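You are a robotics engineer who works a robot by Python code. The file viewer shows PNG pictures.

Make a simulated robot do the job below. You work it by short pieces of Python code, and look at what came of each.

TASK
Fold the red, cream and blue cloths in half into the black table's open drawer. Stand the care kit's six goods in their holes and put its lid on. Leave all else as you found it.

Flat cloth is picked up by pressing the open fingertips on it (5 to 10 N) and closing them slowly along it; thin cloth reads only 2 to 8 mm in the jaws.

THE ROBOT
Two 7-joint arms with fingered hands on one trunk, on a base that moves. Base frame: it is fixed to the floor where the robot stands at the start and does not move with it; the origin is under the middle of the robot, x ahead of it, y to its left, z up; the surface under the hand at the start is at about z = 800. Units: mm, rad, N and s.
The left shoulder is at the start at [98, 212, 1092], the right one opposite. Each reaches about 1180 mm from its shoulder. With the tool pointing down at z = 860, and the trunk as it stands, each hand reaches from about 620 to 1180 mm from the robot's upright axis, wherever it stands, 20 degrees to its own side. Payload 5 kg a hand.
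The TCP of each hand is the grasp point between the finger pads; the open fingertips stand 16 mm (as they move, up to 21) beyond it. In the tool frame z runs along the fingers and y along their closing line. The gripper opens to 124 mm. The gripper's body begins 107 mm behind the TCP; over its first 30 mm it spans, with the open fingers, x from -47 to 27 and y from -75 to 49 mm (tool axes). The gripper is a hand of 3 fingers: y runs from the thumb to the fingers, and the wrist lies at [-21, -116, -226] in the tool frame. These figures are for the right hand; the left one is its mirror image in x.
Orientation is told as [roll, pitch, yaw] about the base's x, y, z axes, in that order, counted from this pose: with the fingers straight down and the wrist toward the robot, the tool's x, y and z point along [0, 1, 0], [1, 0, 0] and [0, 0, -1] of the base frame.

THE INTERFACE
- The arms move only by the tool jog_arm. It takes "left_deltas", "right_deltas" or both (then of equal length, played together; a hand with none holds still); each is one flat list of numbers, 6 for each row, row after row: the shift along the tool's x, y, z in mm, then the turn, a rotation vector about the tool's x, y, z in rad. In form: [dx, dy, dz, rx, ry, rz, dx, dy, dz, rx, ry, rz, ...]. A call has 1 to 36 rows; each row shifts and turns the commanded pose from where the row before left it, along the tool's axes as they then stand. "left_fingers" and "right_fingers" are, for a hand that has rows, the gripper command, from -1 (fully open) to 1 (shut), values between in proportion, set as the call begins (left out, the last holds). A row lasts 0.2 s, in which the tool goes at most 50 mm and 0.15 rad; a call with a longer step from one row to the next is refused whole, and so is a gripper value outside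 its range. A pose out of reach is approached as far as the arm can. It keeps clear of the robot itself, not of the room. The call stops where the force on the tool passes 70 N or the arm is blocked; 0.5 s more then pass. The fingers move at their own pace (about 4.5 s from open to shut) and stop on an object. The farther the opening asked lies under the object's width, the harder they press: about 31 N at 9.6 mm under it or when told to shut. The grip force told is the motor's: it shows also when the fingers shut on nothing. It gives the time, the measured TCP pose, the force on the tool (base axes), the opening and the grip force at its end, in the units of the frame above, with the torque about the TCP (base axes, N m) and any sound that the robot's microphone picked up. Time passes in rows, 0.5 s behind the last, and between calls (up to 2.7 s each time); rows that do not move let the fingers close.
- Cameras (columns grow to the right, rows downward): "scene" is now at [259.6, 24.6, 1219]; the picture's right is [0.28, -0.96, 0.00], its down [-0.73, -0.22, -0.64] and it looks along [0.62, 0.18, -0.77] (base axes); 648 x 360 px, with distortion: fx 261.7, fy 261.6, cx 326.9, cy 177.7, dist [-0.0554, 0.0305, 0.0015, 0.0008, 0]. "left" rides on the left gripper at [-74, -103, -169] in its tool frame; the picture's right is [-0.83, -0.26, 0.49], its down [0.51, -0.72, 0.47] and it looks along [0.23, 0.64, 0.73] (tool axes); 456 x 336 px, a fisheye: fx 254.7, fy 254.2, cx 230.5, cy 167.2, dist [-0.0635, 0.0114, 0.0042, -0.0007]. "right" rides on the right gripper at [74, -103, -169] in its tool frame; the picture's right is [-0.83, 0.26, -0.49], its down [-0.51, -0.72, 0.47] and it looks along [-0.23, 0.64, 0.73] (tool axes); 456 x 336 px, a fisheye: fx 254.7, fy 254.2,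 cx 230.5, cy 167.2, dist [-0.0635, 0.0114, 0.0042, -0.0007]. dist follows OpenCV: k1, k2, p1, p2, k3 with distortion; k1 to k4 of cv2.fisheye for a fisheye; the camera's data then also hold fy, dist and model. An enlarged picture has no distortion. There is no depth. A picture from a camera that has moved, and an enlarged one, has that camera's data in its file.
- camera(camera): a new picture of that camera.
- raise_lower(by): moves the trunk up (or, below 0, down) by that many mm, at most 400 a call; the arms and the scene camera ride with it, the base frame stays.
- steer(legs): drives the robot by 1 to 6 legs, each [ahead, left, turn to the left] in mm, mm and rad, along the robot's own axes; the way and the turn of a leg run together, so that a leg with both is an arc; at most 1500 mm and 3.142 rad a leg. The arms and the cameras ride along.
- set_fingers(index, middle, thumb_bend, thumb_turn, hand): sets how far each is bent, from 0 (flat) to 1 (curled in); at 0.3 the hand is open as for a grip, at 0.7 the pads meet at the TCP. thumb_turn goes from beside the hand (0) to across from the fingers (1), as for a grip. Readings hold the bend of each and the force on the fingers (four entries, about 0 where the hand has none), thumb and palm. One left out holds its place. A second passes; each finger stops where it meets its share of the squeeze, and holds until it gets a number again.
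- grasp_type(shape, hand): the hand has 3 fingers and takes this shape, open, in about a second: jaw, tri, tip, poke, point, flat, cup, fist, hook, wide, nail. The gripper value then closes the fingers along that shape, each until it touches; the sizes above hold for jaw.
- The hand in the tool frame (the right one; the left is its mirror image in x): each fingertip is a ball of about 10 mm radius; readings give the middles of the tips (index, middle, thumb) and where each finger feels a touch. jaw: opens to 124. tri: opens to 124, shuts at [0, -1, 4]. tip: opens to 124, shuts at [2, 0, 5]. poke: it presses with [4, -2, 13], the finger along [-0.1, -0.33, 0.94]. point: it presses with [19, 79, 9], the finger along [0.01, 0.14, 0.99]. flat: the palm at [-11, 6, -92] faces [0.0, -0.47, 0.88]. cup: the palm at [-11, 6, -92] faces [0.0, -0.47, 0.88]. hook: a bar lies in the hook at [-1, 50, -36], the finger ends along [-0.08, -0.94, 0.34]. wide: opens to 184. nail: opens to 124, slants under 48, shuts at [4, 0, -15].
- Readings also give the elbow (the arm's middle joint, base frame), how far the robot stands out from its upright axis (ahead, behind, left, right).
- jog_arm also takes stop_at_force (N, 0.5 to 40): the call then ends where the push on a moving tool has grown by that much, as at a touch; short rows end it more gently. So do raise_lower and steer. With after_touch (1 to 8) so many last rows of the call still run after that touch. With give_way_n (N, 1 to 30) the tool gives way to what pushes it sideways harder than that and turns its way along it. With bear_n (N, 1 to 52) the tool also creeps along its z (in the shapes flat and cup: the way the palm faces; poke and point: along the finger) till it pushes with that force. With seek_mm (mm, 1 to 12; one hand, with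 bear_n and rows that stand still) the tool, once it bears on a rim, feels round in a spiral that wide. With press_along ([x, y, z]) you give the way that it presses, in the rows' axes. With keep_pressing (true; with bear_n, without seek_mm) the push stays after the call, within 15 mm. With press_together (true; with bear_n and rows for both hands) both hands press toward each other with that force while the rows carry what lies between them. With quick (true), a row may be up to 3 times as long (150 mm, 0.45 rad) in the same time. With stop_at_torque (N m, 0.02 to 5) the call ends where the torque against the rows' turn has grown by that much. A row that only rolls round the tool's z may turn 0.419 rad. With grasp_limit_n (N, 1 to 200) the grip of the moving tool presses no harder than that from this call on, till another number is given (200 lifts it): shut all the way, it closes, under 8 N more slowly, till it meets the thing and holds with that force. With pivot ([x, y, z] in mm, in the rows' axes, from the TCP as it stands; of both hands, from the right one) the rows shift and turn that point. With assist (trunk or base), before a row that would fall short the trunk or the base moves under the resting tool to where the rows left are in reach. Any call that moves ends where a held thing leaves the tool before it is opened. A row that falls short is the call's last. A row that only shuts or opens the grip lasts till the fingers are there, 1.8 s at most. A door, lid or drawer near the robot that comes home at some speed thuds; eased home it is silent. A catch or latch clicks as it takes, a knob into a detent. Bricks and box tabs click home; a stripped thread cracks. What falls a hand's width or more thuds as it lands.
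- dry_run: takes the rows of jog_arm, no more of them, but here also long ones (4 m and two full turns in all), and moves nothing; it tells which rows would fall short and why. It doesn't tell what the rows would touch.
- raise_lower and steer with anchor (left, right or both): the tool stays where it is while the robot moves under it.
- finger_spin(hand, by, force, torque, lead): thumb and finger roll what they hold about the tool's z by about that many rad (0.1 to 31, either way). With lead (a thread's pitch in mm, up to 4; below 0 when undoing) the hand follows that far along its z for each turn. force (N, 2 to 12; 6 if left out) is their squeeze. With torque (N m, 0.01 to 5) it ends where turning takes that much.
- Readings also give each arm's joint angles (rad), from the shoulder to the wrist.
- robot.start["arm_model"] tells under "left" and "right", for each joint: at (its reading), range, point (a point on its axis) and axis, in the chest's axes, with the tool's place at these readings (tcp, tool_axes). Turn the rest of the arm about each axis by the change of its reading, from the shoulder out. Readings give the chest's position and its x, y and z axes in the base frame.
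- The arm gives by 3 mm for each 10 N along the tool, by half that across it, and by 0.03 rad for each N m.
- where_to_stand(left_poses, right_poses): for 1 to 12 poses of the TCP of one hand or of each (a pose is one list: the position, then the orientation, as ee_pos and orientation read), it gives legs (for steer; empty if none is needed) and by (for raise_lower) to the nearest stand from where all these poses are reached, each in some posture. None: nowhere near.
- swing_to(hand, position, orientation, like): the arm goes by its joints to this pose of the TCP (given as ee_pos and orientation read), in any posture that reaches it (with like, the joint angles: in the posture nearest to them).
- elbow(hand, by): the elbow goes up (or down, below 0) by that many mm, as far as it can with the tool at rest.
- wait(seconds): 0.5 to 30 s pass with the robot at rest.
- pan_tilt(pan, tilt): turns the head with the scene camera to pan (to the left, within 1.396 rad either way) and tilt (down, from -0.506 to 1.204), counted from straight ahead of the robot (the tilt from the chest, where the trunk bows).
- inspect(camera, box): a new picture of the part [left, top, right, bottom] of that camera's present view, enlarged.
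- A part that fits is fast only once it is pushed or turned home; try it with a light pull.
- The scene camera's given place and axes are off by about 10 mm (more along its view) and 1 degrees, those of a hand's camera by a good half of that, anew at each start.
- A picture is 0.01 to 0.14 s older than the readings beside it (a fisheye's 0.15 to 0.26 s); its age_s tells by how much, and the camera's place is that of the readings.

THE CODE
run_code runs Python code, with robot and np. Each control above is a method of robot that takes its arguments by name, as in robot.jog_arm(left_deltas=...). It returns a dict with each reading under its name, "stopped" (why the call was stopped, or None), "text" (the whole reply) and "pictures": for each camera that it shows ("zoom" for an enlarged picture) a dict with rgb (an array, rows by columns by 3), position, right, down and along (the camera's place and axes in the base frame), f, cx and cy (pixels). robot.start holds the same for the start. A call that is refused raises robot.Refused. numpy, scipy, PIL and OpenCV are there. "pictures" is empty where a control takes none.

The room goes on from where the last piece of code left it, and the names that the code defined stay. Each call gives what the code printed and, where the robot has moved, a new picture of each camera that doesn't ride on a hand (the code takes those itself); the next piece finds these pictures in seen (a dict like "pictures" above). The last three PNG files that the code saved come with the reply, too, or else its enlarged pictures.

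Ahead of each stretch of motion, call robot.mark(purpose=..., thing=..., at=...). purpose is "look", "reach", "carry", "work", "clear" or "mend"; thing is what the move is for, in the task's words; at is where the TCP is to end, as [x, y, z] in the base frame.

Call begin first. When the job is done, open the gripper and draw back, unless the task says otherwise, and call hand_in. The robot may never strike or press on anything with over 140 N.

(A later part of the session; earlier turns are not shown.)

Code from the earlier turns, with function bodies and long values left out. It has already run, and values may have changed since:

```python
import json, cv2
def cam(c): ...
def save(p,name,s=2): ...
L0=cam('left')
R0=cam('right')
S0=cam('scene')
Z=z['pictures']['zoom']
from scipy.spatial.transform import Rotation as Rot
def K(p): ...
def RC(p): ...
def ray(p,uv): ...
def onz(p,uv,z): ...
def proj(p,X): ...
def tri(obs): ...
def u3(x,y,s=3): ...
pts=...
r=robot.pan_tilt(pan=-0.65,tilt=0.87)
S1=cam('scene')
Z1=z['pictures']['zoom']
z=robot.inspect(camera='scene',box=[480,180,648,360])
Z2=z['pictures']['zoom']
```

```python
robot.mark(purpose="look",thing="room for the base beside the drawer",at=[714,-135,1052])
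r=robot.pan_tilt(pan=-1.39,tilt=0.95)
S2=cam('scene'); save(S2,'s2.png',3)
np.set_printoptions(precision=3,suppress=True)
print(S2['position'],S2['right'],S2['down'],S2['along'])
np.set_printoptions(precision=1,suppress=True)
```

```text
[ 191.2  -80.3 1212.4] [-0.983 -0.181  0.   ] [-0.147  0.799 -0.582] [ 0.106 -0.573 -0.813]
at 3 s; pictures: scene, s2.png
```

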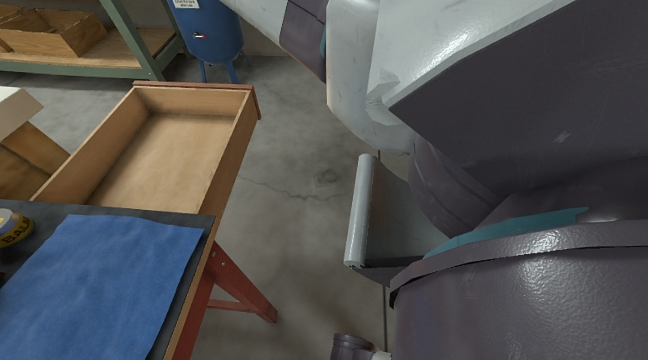

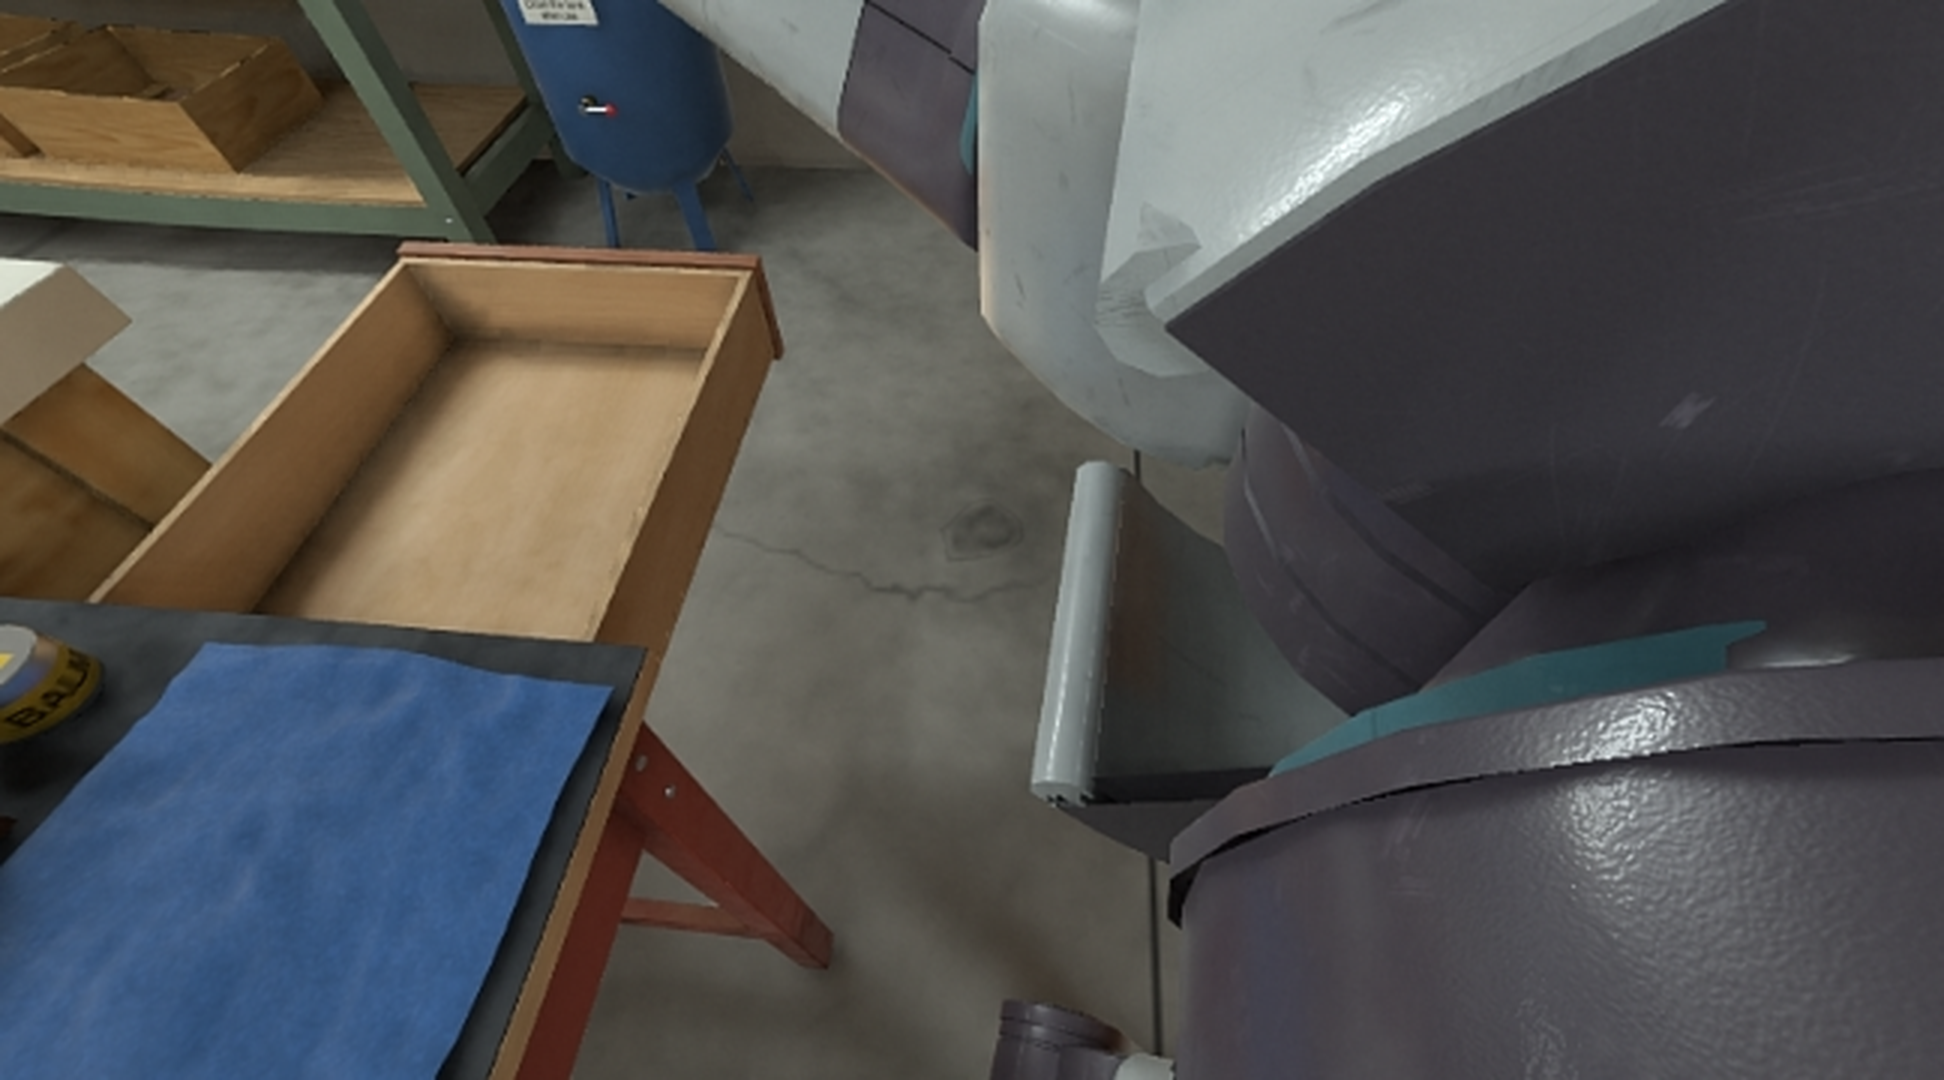

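```python
print('roller far',tri([(S1,u3(1785,848)),(S2,u3(1099,468))]))
print('stain',tri([(S1,u3(1368,718)),(S2,u3(984,528))]), onz(S1,u3(1368,718),0), onz(S2,u3(984,528),0))
print('leg',tri([(S1,u3(985,986)),(S2,u3(828,966))]), onz(S1,u3(985,986),0), onz(S2,u3(828,966),0))
print('drawer corner',tri([(S1,u3(1320,372)),(S2,u3(742,273))]), onz(S1,u3(1320,372),770), onz(S2,u3(742,273),770))
print('tabNR',onz(S2,u3(644,648),800),'blNR',onz(S2,u3(613,687),800),'blFR',onz(S2,u3(207,644),800))
for z in (0,300,500,600,700,800):
    print(z,onz(S1,u3(1785,848),z),onz(S2,u3(1099,468),z),onz(S2,u3(1062,790),z),onz(S2,u3(1040,1010),z))
z=robot.inspect(camera='scene',box=[300,130,480,360]);Z2=z['pictures']['zoom'];save(Z2,'z2.png',2)
```

```text
roller far (array([ 185.1, -224.2, 1048.3]), array([0.4, 0.4]))
stain (array([ 322.5, -812.2,  191.6]), array([0.2, 0.2])) [ 337. -954.    0.] [ 347.1 -949.3    0. ]
leg (array([ 381.9, -160. ,  224.8]), array([1.1, 1.1])) [ 413.3 -185.5    0. ] [ 424.6 -176.9    0. ]
drawer corner (array([ 488.9, -589.8,  813.5]), array([0.7, 0.7])) [ 515.5 -648.6  770. ] [ 520.8 -644.1  770. ]
tabNR [ 426.2 -253.3  800. ] blNR [ 433.3 -226.5  800. ] blFR [ 689.2 -207.   800. ]
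0 [ -185.8 -1280.1     0. ] [  145.2 -1139.6     0. ] [ 138.5 -478.3    0. ] [ 130.3 -178.4    0. ]
300 [ -79.6 -978.1  300. ] [ 156.6 -877.5  300. ] [ 151.6 -379.8  300. ] [ 145.4 -154.1  300. ]
500 [  -8.9 -776.7  500. ] [ 164.2 -702.7  500. ] [ 160.2 -314.2  500. ] [ 155.4 -137.9  500. ]
600 [  26.5 -676.1  600. ] [ 168.  -615.4  600. ] [ 164.6 -281.3  600. ] [ 160.4 -129.8  600. ]
700 [  61.9 -575.4  700. ] [ 171.7 -528.   700. ] [ 168.9 -248.5  700. ] [ 165.5 -121.7  700. ]
800 [  97.3 -474.7  800. ] [ 175.5 -440.6  800. ] [ 173.3 -215.7  800. ] [ 170.5 -113.7  800. ]
at 3 s; pictures: z2.png
```

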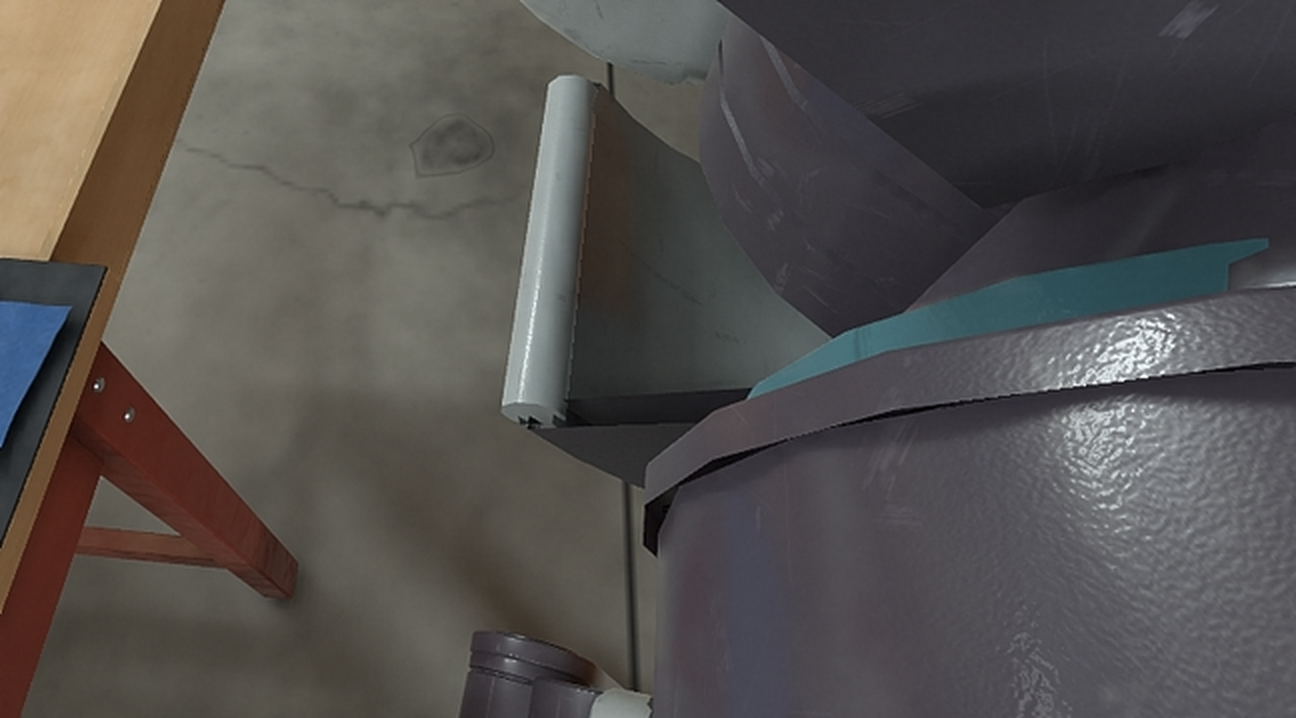

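```python
from scipy.optimize import least_squares
R0m=np.array([[0,1,0],[1,0,0],[0,0,-1.]]).T
def ori2R(o): return Rot.from_euler('xyz',o).as_matrix()@R0m
def R2ori(R): return Rot.from_matrix(R@R0m.T).as_euler('xyz')
AM=robot.start['arm_model']
def fk(h,q,allp=False):
    m=AM[h]; R=np.eye(3); t=np.zeros(3); P=[]
    for i in range(7):
        a=np.array(m['axis'][i]); a=a/np.linalg.norm(a); p=np.array(m['point'][i])
        P.append(R@p+t)
        Ri=Rot.from_rotvec(a*(q[i]-m['at'][i])).as_matrix()
        t=R@(p-Ri@p)+t; R=R@Ri
    T=R@np.array(m['tcp'])+t; A=R@np.array(m['tool_axes']).T
    return (T,A,P) if allp else (T,A)
ST=dict(robot.start)
Cpos=np.array(ST['chest position']);CR=np.array(ST['chest axes']).T
def Rz(a): return Rot.from_euler('z',a).as_matrix()
def ik(h,pos,R,stand=(0,0,0),dz=0,q0=None):
    Rb=Rz(stand[2]); cp=Rb@(Cpos+[0,0,dz])+[stand[0],stand[1],0]; cr=Rb@CR
    p=cr.T@(np.array(pos)-cp); Rt=cr.T@R
    rg=np.array(AM[h]['range']); mid=rg.mean(1); half=(rg[:,1]-rg[:,0])/2
    q0=np.array(AM[h]['at']) if q0 is None else q0
    def f(q):
        T,A=fk(h,q)
        return np.r_[(T-p),300*Rot.from_matrix(A.T@Rt).as_rotvec(),1.5*((q-mid)/half)**4]
    s=least_squares(f,np.clip(q0,rg[:,0]+1e-3,rg[:,1]-1e-3),bounds=(rg[:,0],rg[:,1]))
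    q=s.x; e=np.linalg.norm(f(q)[:6]); T,A,P=fk(h,q,True)
    return q,e,np.min(np.minimum(q-rg[:,0],rg[:,1]-q)),cr@P[3]+cp
np.set_printoptions(precision=2,suppress=True)
for dz in (0,120,240):
  for X in (500,560,620,700,800,900):
    out=[]
    for z in (700,815,980):
        q,e,mg,el=ik('left',[X,100,z],ori2R([0,0,0]),dz=dz); out.append(f"z{z}: e{e:.0f} m{mg:.2f} el{el.round(0)}")
    print(dz,X,out)
def rows_to(h,st,wps):
    p=np.array(st[h+'_ee_pos']);R=ori2R(st[h+'_orientation']);out=[]
    for P,Rn in wps:
        out+=list(R.T@(np.array(P)-p))+list(Rot.from_matrix(R.T@Rn).as_rotvec()); p=np.array(P,float);R=Rn
    return [float(x) for x in out]
for d in (110,100,90,80):
    r=robot.dry_run(left_deltas=rows_to('left',ST,[([720,d,1000],ori2R([0,0,0])),([720,d,815],ori2R([0,0,0]))]),right_deltas=rows_to('right',ST,[([720,-d,1000],ori2R([0,0,0])),([720,-d,815],ori2R([0,0,0]))]))
    print(d,r['text'])
```

```text
0 500 ['z700: e10 m0.00 el[ 424.  552. 1003.]', 'z815: e41 m0.00 el[ 448.  532. 1164.]', 'z980: e26 m0.00 el[ 407.  555. 1222.]']
0 560 ['z700: e0 m0.10 el[402. 561. 965.]', 'z815: e0 m0.02 el[ 424.  563. 1073.]', 'z980: e0 m0.05 el[ 416.  562. 1172.]']
0 620 ['z700: e0 m0.23 el[411. 553. 965.]', 'z815: e0 m0.16 el[ 429.  557. 1063.]', 'z980: e0 m0.18 el[ 426.  555. 1160.]']
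0 700 ['z700: e0 m0.41 el[428. 534. 961.]', 'z815: e0 m0.35 el[ 444.  542. 1050.]', 'z980: e0 m0.38 el[ 446.  538. 1146.]']
0 800 ['z700: e0 m0.68 el[455. 500. 951.]', 'z815: e0 m0.62 el[ 470.  509. 1034.]', 'z980: e0 m0.55 el[ 476.  505. 1130.]']
0 900 ['z700: e0 m0.82 el[486. 449. 939.]', 'z815: e0 m0.74 el[ 501.  461. 1018.]', 'z980: e0 m0.61 el[ 510.  457. 1115.]']
120 500 ['z700: e0 m0.14 el[279. 552. 927.]', 'z815: e8 m0.00 el[ 418.  555. 1111.]', 'z980: e43 m0.00 el[ 436.  537. 1312.]']
120 560 ['z700: e0 m0.25 el[327. 547. 957.]', 'z815: e0 m0.10 el[ 400.  560. 1080.]', 'z980: e0 m0.01 el[ 424.  563. 1226.]']
120 620 ['z700: e0 m0.37 el[355. 536. 970.]', 'z815: e0 m0.23 el[ 409.  552. 1081.]', 'z980: e0 m0.15 el[ 430.  558. 1214.]']
120 700 ['z700: e0 m0.55 el[386. 514. 976.]', 'z815: e0 m0.42 el[ 427.  534. 1077.]', 'z980: e0 m0.34 el[ 446.  542. 1199.]']
120 800 ['z700: e0 m0.80 el[421. 475. 975.]', 'z815: e0 m0.68 el[ 454.  499. 1067.]', 'z980: e0 m0.61 el[ 473.  510. 1183.]']
120 900 ['z700: e0 m0.92 el[458. 418. 972.]', 'z815: e0 m0.82 el[ 485.  448. 1055.]', 'z980: e0 m0.70 el[ 504.  463. 1166.]']
240 500 ['z700: e0 m0.37 el[ 25. 377. 888.]', 'z815: e0 m0.15 el[ 270.  550. 1038.]', 'z980: e25 m0.00 el[ 449.  538. 1317.]']
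240 560 ['z700: e0 m0.47 el[ 97. 394. 889.]', 'z815: e0 m0.26 el[ 322.  546. 1072.]', 'z980: e0 m0.06 el[ 415.  562. 1246.]']
240 620 ['z700: e0 m0.58 el[246. 480. 963.]', 'z815: e0 m0.38 el[ 352.  535. 1085.]', 'z980: e0 m0.19 el[ 421.  555. 1242.]']
240 700 ['z700: e0 m0.75 el[315. 468. 990.]', 'z815: e0 m0.56 el[ 383.  513. 1091.]', 'z980: e0 m0.39 el[ 436.  538. 1234.]']
240 800 ['z700: e0 m0.93 el[ 373.  427. 1003.]', 'z815: e0 m0.81 el[ 420.  473. 1091.]', 'z980: e0 m0.65 el[ 462.  504. 1222.]']
240 900 ['z700: e0 m0.80 el[ 431.  370. 1025.]', 'z815: e0 m0.91 el[ 457.  416. 1088.]', 'z980: e0 m0.79 el[ 492.  455. 1208.]']
110 every row is in reach
left fingertips at the last pose, as now bent (base frame): [[791.0, 101.0, 811.0], [792.0, 126.0, 810.0], [648.0, 110.0, 813.0]]
right fingertips at the last pose, as now bent (base frame): [[791.0, -101.0, 811.0], [792.0, -126.0, 810.0], [648.0, -110.0, 813.0]]
100 every row is in reach
left fingertips at the last pose, as now bent (base frame): [[791.0, 91.0, 811.0], [792.0, 116.0, 810.0], [648.0, 100.0, 813.0]]
right fingertips at the last pose, as now bent (base frame): [[791.0, -91.0, 811.0], [792.0, -116.0, 810.0], [648.0, -100.0, 813.0]]
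90 every row is in reach
left fingertips at the last pose, as now bent (base frame): [[791.0, 81.0, 811.0], [792.0, 106.0, 810.0], [648.0, 90.0, 813.0]]
right fingertips at the last pose, as now bent (base frame): [[791.0, -81.0, 811.0], [792.0, -106.0, 810.0], [648.0, -90.0, 813.0]]
80 every row is in reach
left fingertips at the last pose, as now bent (base frame): [[791.0, 71.0, 811.0], [792.0, 96.0, 810.0], [648.0, 80.0, 813.0]]
right fingertips at the last pose, as now bent (base frame): [[791.0, -71.0, 811.0], [792.0, -96.0, 810.0], [648.0, -80.0, 813.0]]
at 3 s; pictures: scene
```

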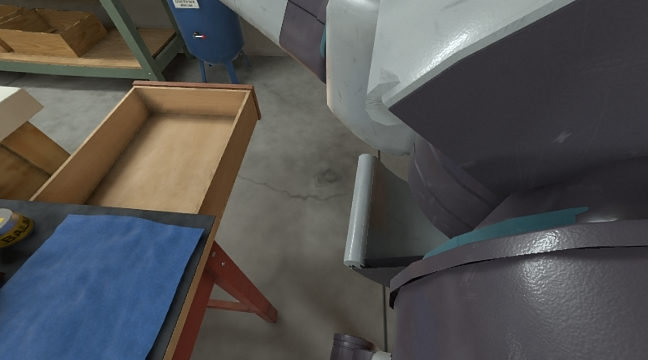

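```python
robot.mark(purpose="look",thing="red cloth and the room to its left",at=[558,306,999])
r=robot.pan_tilt(pan=0.95,tilt=0.85)
S3=cam('scene'); save(S3,'s3.png',3)
print(S3['position'],S3['right'],S3['down'],S3['along'])
```

```text
[ 227.6   71.6 1220.8] [ 0.81 -0.58  0.  ] [-0.44 -0.61 -0.66] [ 0.38  0.54 -0.75]
at 6 s; pictures: scene, s3.png
```

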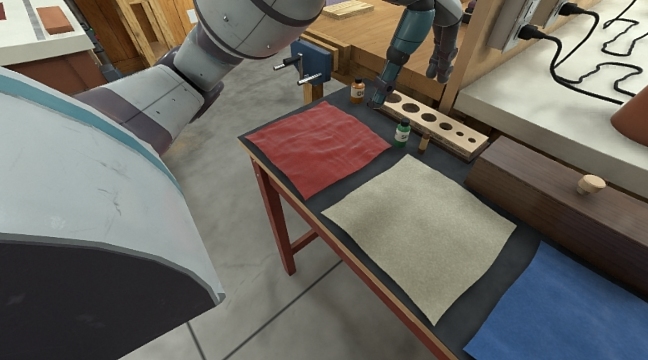

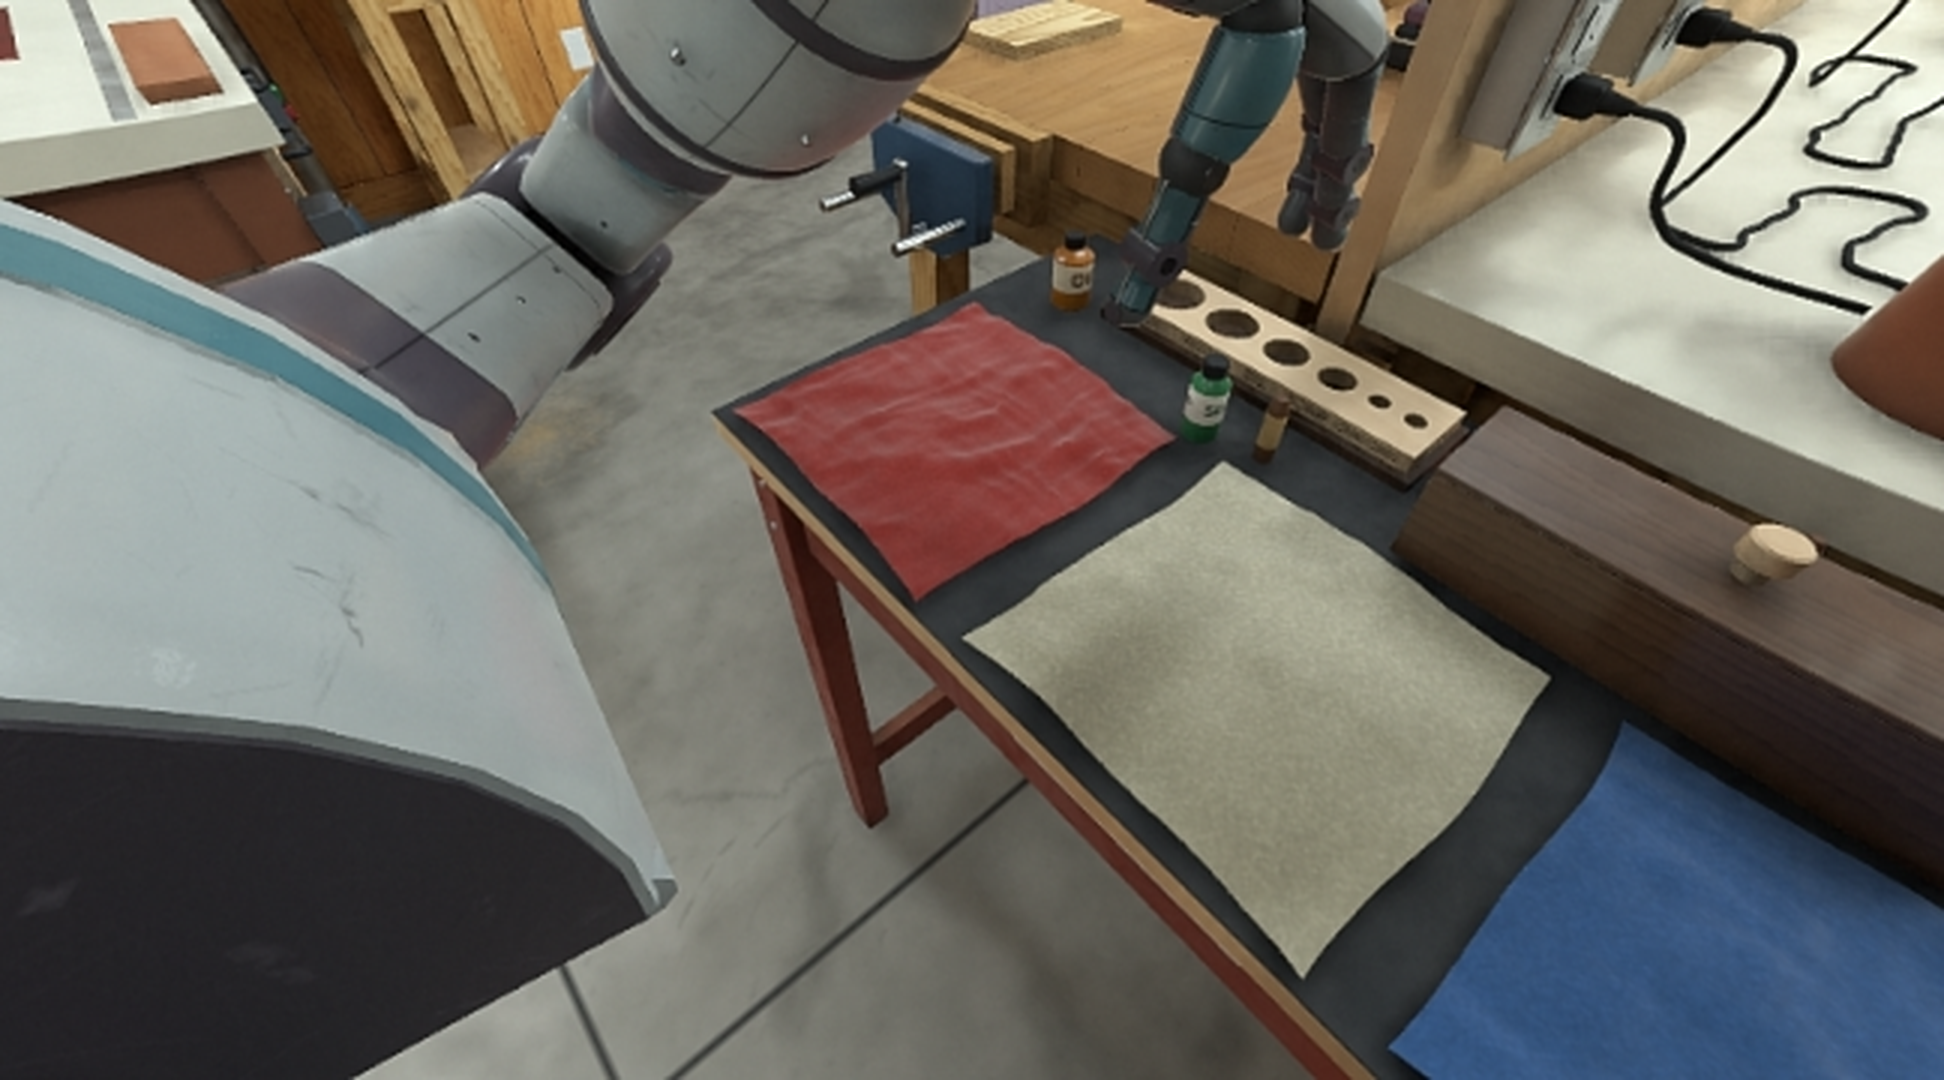

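```python
for p,c in ((S0,'scene'),(S1,'scene'),(S2,'scene'),(S3,'scene'),(Z,'scene'),(Z1,'scene'),(L0,'left'),(R0,'right')): p['cam']=c
CAL={c:np.zeros(6) for c in ('scene','left','right')}
def cor(p,cal=None):
    k=(cal or CAL)[p['cam']]; R=RC(p); q=dict(p)
    q['position']=np.array(p['position'])+R@k[:3]; R2=R@Rot.from_rotvec(k[3:]).as_matrix()
    q['right'],q['down'],q['along']=R2.T; return q
OBS=[]
def add(p,d,s=3,w=None):
    for n,v in d.items(): OBS.append((p,n,np.array(u3(v[0],v[1],s)),w))
add(S0,{k:v for k,v in pts.items()})
add(S0,{'knob':(1148,319),'lidFL':(941,294),'lidFR':(1364,338),'lidNR':(1382,425),'lidNL':(909,368),'balm':(1444,440),'filler':(1404,359),'wc':(801,213),
 'h1':(628,304),'h2':(694,311),'h3':(755,318),'h4':(808,324),'h5':(851,329),'h6':(887,333),'soap':(686,352),'wc2':(1830,319)})
add(S1,{'tabNR':(1076,648),'tabFR':(703,329),'blNL':(650,972),'blNR':(1035,662),'blFR':(806,448),'blFL':(473,632),'crFR':(406,672),'crNR':(570,1052),'dFt':(1056,238),'dFb':(1053,310),'dNt':(1320,372),'knob':(334,463),'lidFR':(578,354),'lidNR':(636,411),'lidFL':(10,594),'lidNL':(25,712),'balm':(706,394),'filler':(634,346),'wc2':(881,163),'stain':(1368,718)})
add(S2,{'tabNR':(644,648),'blNR':(613,687),'blFR':(207,644),'dFt':(409,265),'dFb':(452,338),'dNt':(742,273),'stain':(984,528),'wc2':(63,263)})
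add(S3,{'tabNL':(712,412),'redNL':(734,411),'redNR':(917,601),'redFR':(1176,438),'redFL':(976,302),'crNL':(962,636),'crNR':(1304,979),'crFR':(1551,678),'crFL':(1225,461),'blFL':(1626,722),'blNL':(1389,1047),'lidFL':(1503,406),'lidNL':(1439,467),'knob':(1785,543),'h2':(1232,323),'h3':(1287,352),'h4':(1337,379),'h5':(1379,402),'h6':(1416,421),'wc':(1376,274),'soap':(1217,359)})
add(L0,{'crFL':(804,675),'crFR':(1158,420),'blFL':(1198,378),'redFR':(748,720),'redFL':(445,875),'knob':(1101,198),'lidFL':(853,338),'lidFR':(1203,101),'lidNR':(1307,160),'lidNL':(952,440),'balm':(1303,141),'filler':(1201,95),'cray2':(1034,172),'h3':(658,534),'h4':(719,489),'h5':(768,454),'h6':(809,425),'soap':(680,648)})
add(R0,{'crFR':(119,692),'blFL':(181,726),'blFR':(587,903),'knob':(208,541),'lidFL':(52,370),'lidFR':(519,624),'lidNR':(468,793),'balm':(574,776),'filler':(592,626),'cray2':(331,457),'wc':(14,192),'dFt':(1008,848),'tabFR':(681,630),'h6':(26,373)})
def BA(OBS,fix={},zfix={},verbose=True,poseSig=None,extra=None):
    names=sorted(set(o[1] for o in OBS)); names=[n for n in names if n not in fix and (sum(o[1]==n for o in OBS)>1 or n in zfix)]
    ob=[o for o in OBS if o[1] in names or o[1] in fix]
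    X0=[]
    for n in names:
        oo=[(cor(o[0]),o[2]) for o in ob if o[1]==n]
        X0.append(onz(oo[0][0],oo[0][1],zfix[n][0]) if n in zfix else tri(oo)[0])
    pics={}
    for o in ob: pics.setdefault(id(o[0]),(o[0],[]))[1].append(o)
    def f(x):
        cal={c:x[6*i:6*i+6]*[1,1,1,.001,.001,.001] for i,c in enumerate(('scene','left','right'))}
        X=dict(zip(names,x[18:].reshape(-1,3))); X.update(fix); r=[]
        for p,oo in pics.values():
            uv=proj(cor(p,cal),np.array([X[o[1]] for o in oo]))
            r+=list(((uv-np.array([o[2] for o in oo]))/np.array([o[3] or 0.7*max(1,p['f']/400) for o in oo])[:,None]).ravel())
        r+=list(x[:6]/[7,7,10,12,12,12])+list(x[6:12]/[4,4,6,8,8,8])+list(x[12:18]/[4,4,6,8,8,8])
        r+=[(X[n][2]-z)/s for n,(z,s) in zfix.items() if n in X]
        return np.array(r)
    x0=np.r_[np.concatenate([CAL[c]/[1,1,1,.001,.001,.001] for c in ('scene','left','right')]),np.ravel(X0)]
    s=least_squares(f,x0,loss='soft_l1',f_scale=1.5)
    for i,c in enumerate(('scene','left','right')): CAL[c]=s.x[6*i:6*i+6]*[1,1,1,.001,.001,.001]
    X=dict(zip(names,s.x[18:].reshape(-1,3))); X.update(fix)
    if verbose:
        print('cal',s.x[:18].reshape(3,6))
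        for n in X: print(n,np.round(X[n],1),[round(float(np.linalg.norm(proj(cor(o[0]),X[n])-o[2])),1) for o in ob if o[1]==n])
    return X
PX=BA(OBS)
print([onz(cor(S3),u3(280,115),z) for z in (750,850,950)])
```

```text
cal [[-1.32  7.8  15.8  11.19  1.63  5.62]
 [-1.55 -1.87 -3.04  1.9  -1.69  1.44]
 [-1.73 -0.7  -0.75  1.42 -2.68  1.89]]
balm [ 734.9 -168.5  837.5] [0.4, 0.8, 0.5, 0.1]
blFL [656.3  34.6 800.4] [0.7, 0.3, 0.5, 0.5, 0.2]
blFR [ 675.8 -212.8  799.6] [0.4, 0.2, 0.4, 0.1]
blNL [406.6  19.4 802.9] [0.1, 0.2, 0.2]
blNR [ 423.9 -227.   805.8] [0.1, 0.4, 0.2]
crFL [628.7 321.4 804. ] [0.2, 0.6, 0.3]
crFR [649.9  75.4 801.1] [0.2, 0.2, 0.3, 0.4, 0.7]
crNL [381.8 310.4 797.3] [0.2, 0.2]
crNR [397.2  59.  805.1] [0.2, 0.2, 0.1]
cray2 [821.9  31.9 854.7] [0.2, 0.2]
dFb [ 784. -560.  725.] [0.2, 0.2]
dFt [ 845.7 -616.4  760.8] [0.7, 0.5, 0.2]
dNt [ 519.4 -650.   761.9] [0.2, 0.2]
filler [ 823.6 -146.9  838.8] [0.2, 0.5, 0.7, 0.2]
h2 [749.3 426.7 823.2] [0.1, 0.1]
h3 [749.7 368.  826.2] [0.1, 0.1, 0.1]
h4 [755.5 321.6 825. ] [0.2, 0.2, 0.2]
h5 [760.1 284.9 823.6] [0.2, 0.2, 0.1]
h6 [763.  254.4 824. ] [0.1, 0.2, 0.2, 0.4]
knob [723.   46.3 901.8] [0.2, 0.1, 0.4, 0.5, 0.2]
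lidFL [756.8 204.9 873.1] [0.5, 0.5, 0.2, 0.2, 0.8]
lidFR [ 782.5 -103.   874.8] [0.9, 0.3, 1.0, 0.4]
lidNL [661.3 194.6 875.9] [0.4, 0.3, 0.3, 0.5]
lidNR [ 691.3 -112.2  875.1] [0.7, 1.1, 0.7, 0.8]
redFL [603.1 604.9 807.2] [0.1, 0.1, 0.1]
redFR [620.8 361.4 802.1] [0.4, 0.4, 0.1]
redNL [353.9 587.  809.1] [0.1, 0.2]
redNR [373.4 348.7 799.3] [0.0, 0.0]
soap [643.7 359.4 867.7] [0.6, 0.2, 0.2]
stain [ 352.2 -987.   -41.5] [0.4, 0.5]
tabFR [ 878.9 -217.3  794.3] [0.4, 0.5, 0.5]
tabNL [343.5 617.6 792.9] [0.1, 0.1]
tabNR [ 419.6 -254.8  799.6] [0.5, 0.1, 0.5]
wc [838.8 360.8 872.4] [1.6, 1.0, 0.2]
wc2 [ 911.7 -436.7  872.8] [0.2, 0.7, 0.2]
[array([  89.32, 1790.33,  750.  ]), array([ 120.14, 1412.56,  850.  ]), array([ 150.96, 1034.79,  950.  ])]
at 6 s; pictures: none, as the robot has not moved
```

```python
from scipy.spatial.transform import Slerp
def upd(r):
    for k,v in r.items():
        if k not in ('pictures',): ST[k]=v
    return r
def pose(h): return np.array(ST[h+'_ee_pos'],float),ori2R(ST[h+'_orientation'])
def brief(r,hs=('left','right')):
    print('t',r.get('clock'),'stopped',r['stopped'],'base',r.get('robot x, y, heading'))
    for h in hs:
        print(' ',h,r[h+'_ee_pos'],r[h+'_orientation'],'F',r[h+'_ft_force'],'w',r[h+'_gripper_width'],'g',r[h+'_grip_force'],'ff',r[h+'_finger forces'],'tips',r[h+'_fingertips'])
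    known=('clock','left_','right_','trunk travel','robot x','stands out','chest','head pan')
    for l in r['text'].split('\n'):
        if not l.startswith(known): print('  >',l)
def dense(p0,R0_,wps,blend):
    # polyline with rounded corners; parameter u runs over the waypoints
    P=[np.array(p0,float)]+[np.array(w[0],float) for w in wps]; Rs=Rot.from_matrix([R0_]+[w[1] for w in wps]); n=len(wps)
    u=np.linspace(0,n,200*n+1); X=np.stack([np.interp(u,range(n+1),[p[i] for p in P]) for i in range(3)],1)
    for k in range(1,n):
        b=blend[k-1] if hasattr(blend,'__len__') else blend
        la=np.linalg.norm(P[k]-P[k-1]);lb=np.linalg.norm(P[k+1]-P[k])
        if b<=0 or la<1e-6 or lb<1e-6: continue
        a=min(b/la,.5);c=min(b/lb,.5); A=P[k]+(P[k-1]-P[k])*a;C=P[k]+(P[k+1]-P[k])*c
        m=(u>=k-a)&(u<=k+c); t=np.where(u[m]<k,.5*(u[m]-(k-a))/a,.5+.5*(u[m]-k)/c)[:,None]
        X[m]=(1-t)**2*A+2*t*(1-t)*P[k]+t**2*C
    return u,X,Slerp(range(n+1),Rs)(u)
def plan(W,step=40,rstep=0.12,blend=40,ease=2.5,minrows=1,start=None):
    D={h:dense(*(start[h] if start else pose(h)),w,blend) for h,w in W.items()}
    u=next(iter(D.values()))[0]
    stp=np.array(step,float)[np.minimum(u[:-1].astype(int),len(step)-1)] if hasattr(step,'__len__') else step
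    c=np.max([np.maximum(np.linalg.norm(np.diff(X,axis=0),axis=1)/stp,(Rr[:-1].inv()*Rr[1:]).magnitude()/rstep) for u,X,Rr in D.values()],0)+1e-9
    s=np.r_[0,np.cumsum(c)]; N=max(int(np.ceil(s[-1]+min(ease,s[-1]))),minrows,1)
    t=np.linspace(0,N,N*20+1); e=max(min(ease,N/2),1e-6); v=np.minimum(1,np.minimum(t,N-t)/e)+1e-6; cs=np.r_[0,np.cumsum((v[1:]+v[:-1])/2)]; cs=cs/cs[-1]*s[-1]
    uu=np.interp(cs[::20],s,u); out={}
    for h,(u,X,Rr) in D.items():
        Xs=np.stack([np.interp(uu,u,X[:,i]) for i in range(3)],1); Rs=Slerp(u,Rr)(np.clip(uu,0,u[-1])); rows=[]
        for i in range(N):
            Ri=Rs[i].as_matrix(); rows.append(np.r_[Ri.T@(Xs[i+1]-Xs[i]),(Rs[i].inv()*Rs[i+1]).as_rotvec()])
        out[h]=np.array(rows)
    return out
def gcmd(w): return float(np.clip(1-2*w/124,-1,1))
def run(rows,grip=None,show=True,hold=0,**kw):
    rows={h:np.vstack([v,np.zeros((hold,6))]) for h,v in rows.items()}
    N=len(next(iter(rows.values()))); nch=int(np.ceil(N/36)); ch=int(np.ceil(N/nch))
    for i in range(0,N,ch):
        a={h+'_deltas':[float(x) for x in v[i:i+ch].ravel()] for h,v in rows.items()}
        if grip and i==0: a.update({h+'_fingers':g for h,g in grip.items()})
        r=upd(robot.jog_arm(**a,**kw))
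        if r['stopped']: break
    if show: brief(r,tuple(rows))
    return r
def dry(rows):
    N=len(next(iter(rows.values())))
    r=robot.dry_run(**{h+'_deltas':[float(x) for x in v[:36].ravel()] for h,v in rows.items()}); print(N,'rows:',r['text'].split('\n')[0] if 'every row' in r['text'] else r['text'])
def drive(x,y,th,via=(),**kw):
    bx,by,bt=ST['robot x, y, heading']; legs=[]
    for (X,Y,T) in list(via)+[(x,y,th)]:
        dt=T-bt; d=Rz(-bt)[:2,:2]@np.array([X-bx,Y-by])
        if abs(dt)>1e-4:
            V=np.array([[np.sin(dt),-(1-np.cos(dt))],[1-np.cos(dt),np.sin(dt)]])/dt; d=np.linalg.solve(V,d)
        legs.append([float(d[0]),float(d[1]),float(dt)]); bx,by,bt=X,Y,T
    r=upd(robot.steer(legs=legs,**kw)); return r
def shot(c):
    p=cam(c); p['cam']=c; return p
def zoom(c,box):
    p=robot.inspect(camera=c,box=[int(b) for b in box])['pictures']['zoom']; p['cam']=c; return p
TH=0.087; ex=np.array([np.cos(TH),np.sin(TH),0]); ey=np.array([-np.sin(TH),np.cos(TH),0]); ez=np.array([0,0,1.])
for nm in ('red','cr','bl'):
    C={}
    for k in ('NL','NR','FL','FR'):
        C[k]=np.mean([onz(cor(o[0]),o[2],801) for o in OBS if o[1]==nm+k],0)
    mL=(C['NL']+C['FL'])/2;mR=(C['NR']+C['FR'])/2
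    print(nm,{k:v[:2].round(0) for k,v in C.items()},'mid',mL,mR,'ctr',(mL+mR)/2,'yaw',np.arctan2(-(mL-mR)[0],(mL-mR)[1]),'len',np.linalg.norm(mL-mR),np.linalg.norm(C['FL']-C['NL']),np.linalg.norm(C['FR']-C['NR']))
rows=plan({'left':[([650,103,970],ori2R([0,0,0]))],'right':[([650,-103,970],ori2R([0,0,0]))]}); dry(rows)
```

```text
red {'NL': array([356., 598.]), 'NR': array([373., 348.]), 'FL': array([608., 613.]), 'FR': array([622., 362.])} mid [481.85 605.37 801.  ] [497.24 354.82 801.  ] ctr [489.54 480.09 801.  ] yaw 0.06136316161086037 len 251.02398437195845 251.9795106525877 249.23403934250578
cr {'NL': array([381., 308.]), 'NR': array([399.,  59.]), 'FL': array([631., 323.]), 'FR': array([650.,  75.])} mid [505.84 315.45 801.  ] [524.31  67.45 801.  ] ctr [515.08 191.45 801.  ] yaw 0.07433431849050218 len 248.69398951641253 250.98387195592358 251.70867326545067
bl {'NL': array([407.,  19.]), 'NR': array([ 426., -229.]), 'FL': array([656.,  35.]), 'FR': array([ 675., -212.])} mid [531.48  27.06 801.  ] [ 550.43 -220.76  801.  ] ctr [540.95 -96.85 801.  ] yaw 0.0763437917640976 len 248.5378686735173 248.7330416215712 248.88008842359136
9 rows: every row is in reach
at 6 s; pictures: scene
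```

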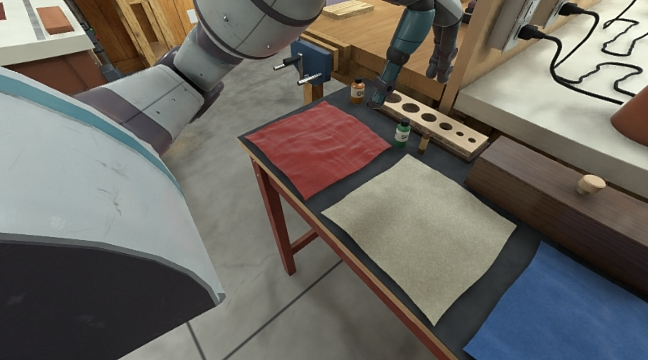

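```python
ZS3=zoom('scene',[340,66,500,166])
robot.mark(purpose="reach",thing="red cloth",at=[483,578,960])
r=run(plan({'left':[([650,108,965],ori2R([0,0,0]))],'right':[([650,-108,965],ori2R([0,0,0]))]},step=35),grip={'left':gcmd(56),'right':gcmd(56)})
print(r['stands out'])
upd(robot.pan_tilt(pan=0,tilt=0.70))
S4=shot('scene'); save(S4,'s4.png',3)
th=0.065; c=np.array([489.5,480.1])-650*np.array([np.cos(th),np.sin(th)])
print(c)
```

```text
t 8.0 stopped None base [1.6, 1.3, -0.001]
  left [650.1, 107.9, 964.3] [0.002, 0.004, -0.004] F [-0.1, 0.2, 0.4] w 55.9 g 0.1 ff [0.1, 0.0, 0.1, 0.0, 0.0, 0.1] tips [[-7.8, 38.1, 5.2], [14.7, 37.5, 5.0], [-0.1, -39.4, 2.2]]
  right [649.6, -108.0, 964.4] [0.0, -0.002, -0.002] F [0.1, 0.0, -0.1] w 55.1 g 0.1 ff [0.0, 0.1, 0.0, 0.0, 0.0, 0.0] tips [[8.0, 38.8, 4.9], [-14.8, 38.4, 5.5], [-0.8, -37.8, 2.9]]
  > left joints allow a turn about the tool's z of: [4.189, -1.92]
  > right joints allow a turn about the tool's z of: [1.92, -4.189]
[730.0, 300.0, 620.0, 630.0]
[-159.13  437.88]
at 10 s; pictures: scene, s4.png
```

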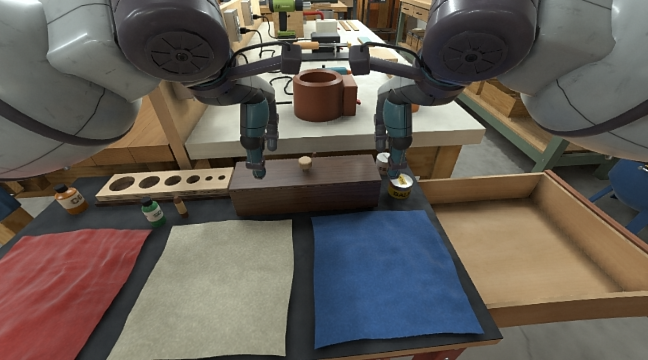

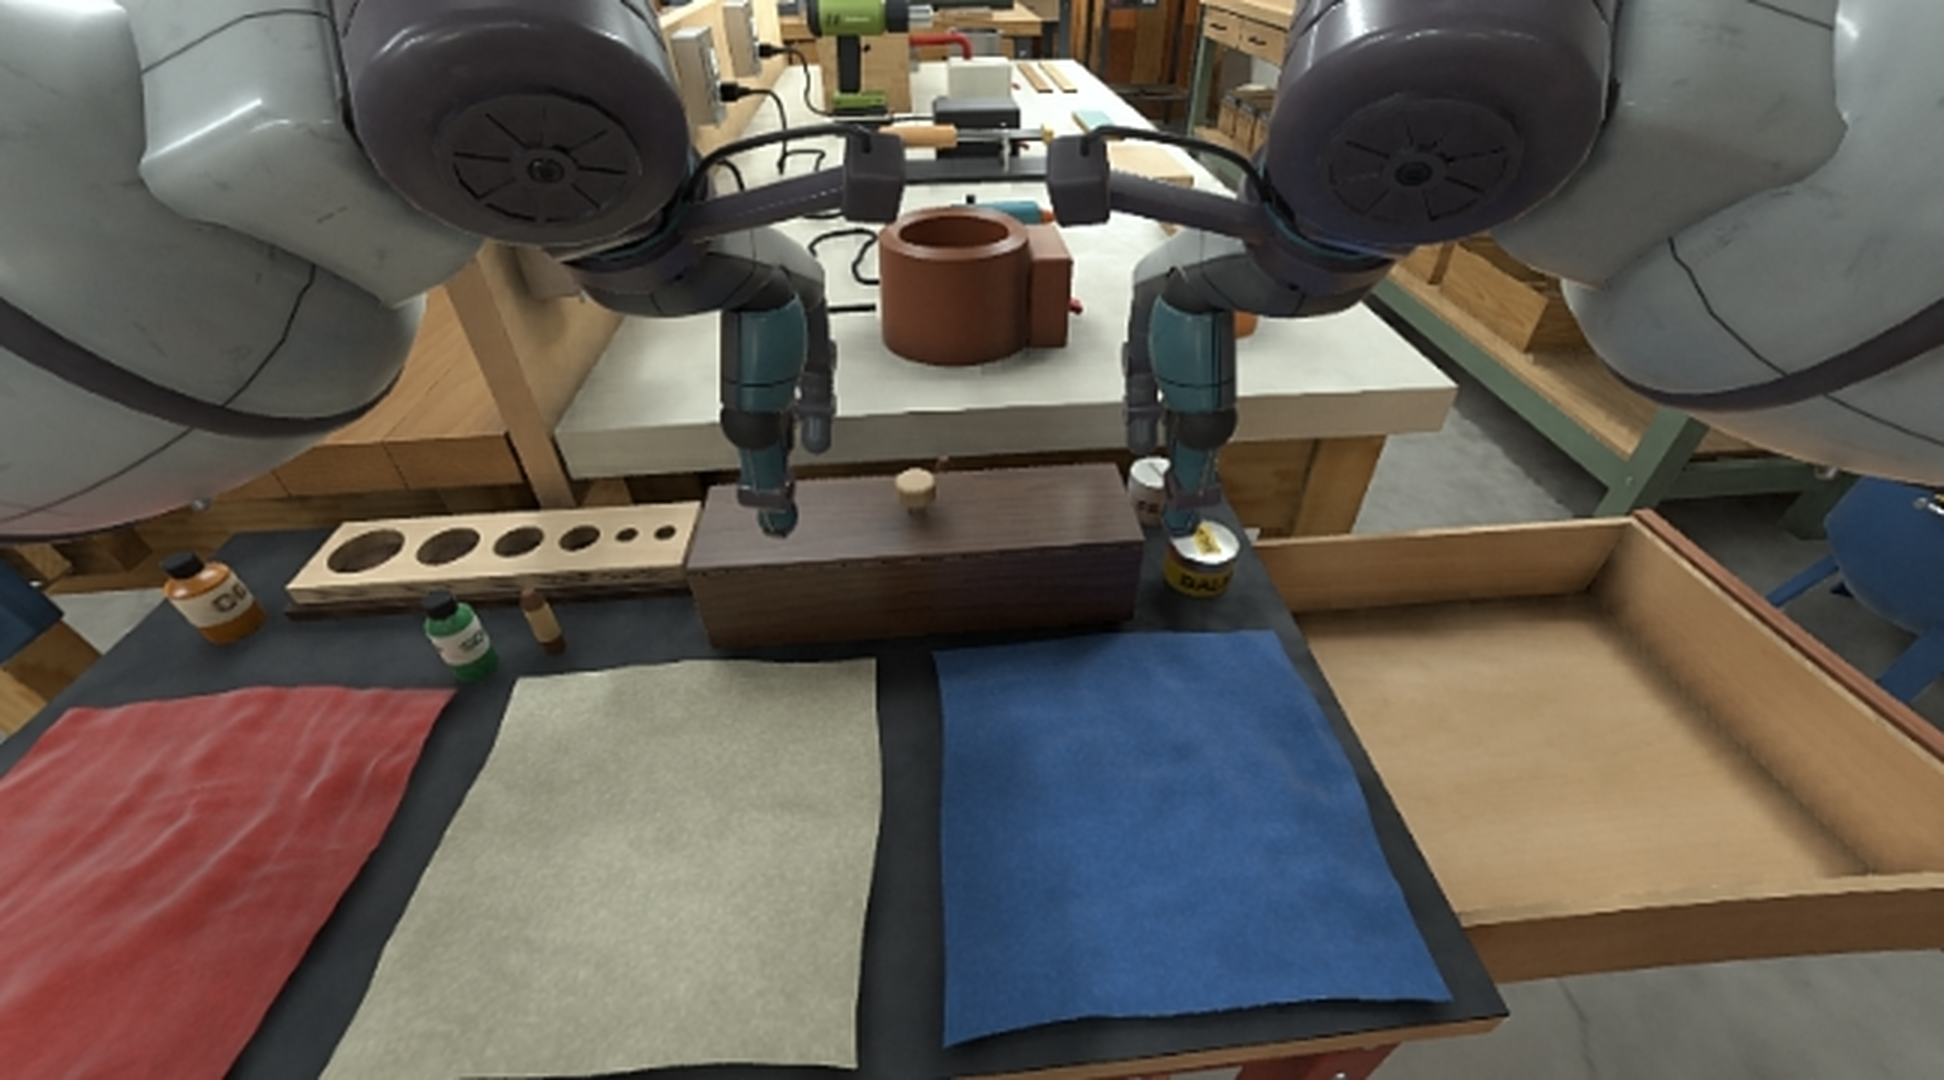

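```python
L4=shot('left');R4=shot('right');ST4=dict(ST)
ZS4a=zoom('scene',[40,155,240,235]);ZS4b=zoom('scene',[280,130,430,220]);ZS4h=zoom('scene',[220,100,430,200])
ZR4=zoom('right',[0,40,300,270]);ZL4=zoom('left',[156,40,456,270])
robot.mark(purpose="reach",thing="red cloth",at=[483,578,960])
r=drive(c[0],c[1],th); brief(r)
S5=shot('scene');L5=shot('left');R5=shot('right');ST5=dict(ST)
save(S5,'s5.png',3);save(L5,'l5.png',3);save(R5,'r5.png',3)
```

```text
t 14.3 stopped None base [-162.2, 431.5, 0.069]
  left [480.6, 583.5, 964.6] [0.0, 0.003, 0.063] F [0.0, 0.2, 0.2] w 55.9 g 0.1 ff [0.1, 0.1, 0.0, 0.1, 0.0, 0.0] tips [[-7.8, 38.1, 5.2], [14.7, 37.5, 5.0], [-0.1, -39.4, 2.2]]
  right [494.4, 368.0, 965.3] [0.0, -0.002, 0.065] F [0.0, 0.0, -0.2] w 55.1 g 0.2 ff [0.1, 0.0, 0.1, 0.0, 0.0, 0.1] tips [[8.0, 38.8, 4.9], [-14.8, 38.4, 5.5], [-0.4, -39.2, 3.0]]
at 14 s; pictures: scene, s5.png, l5.png, r5.png
```

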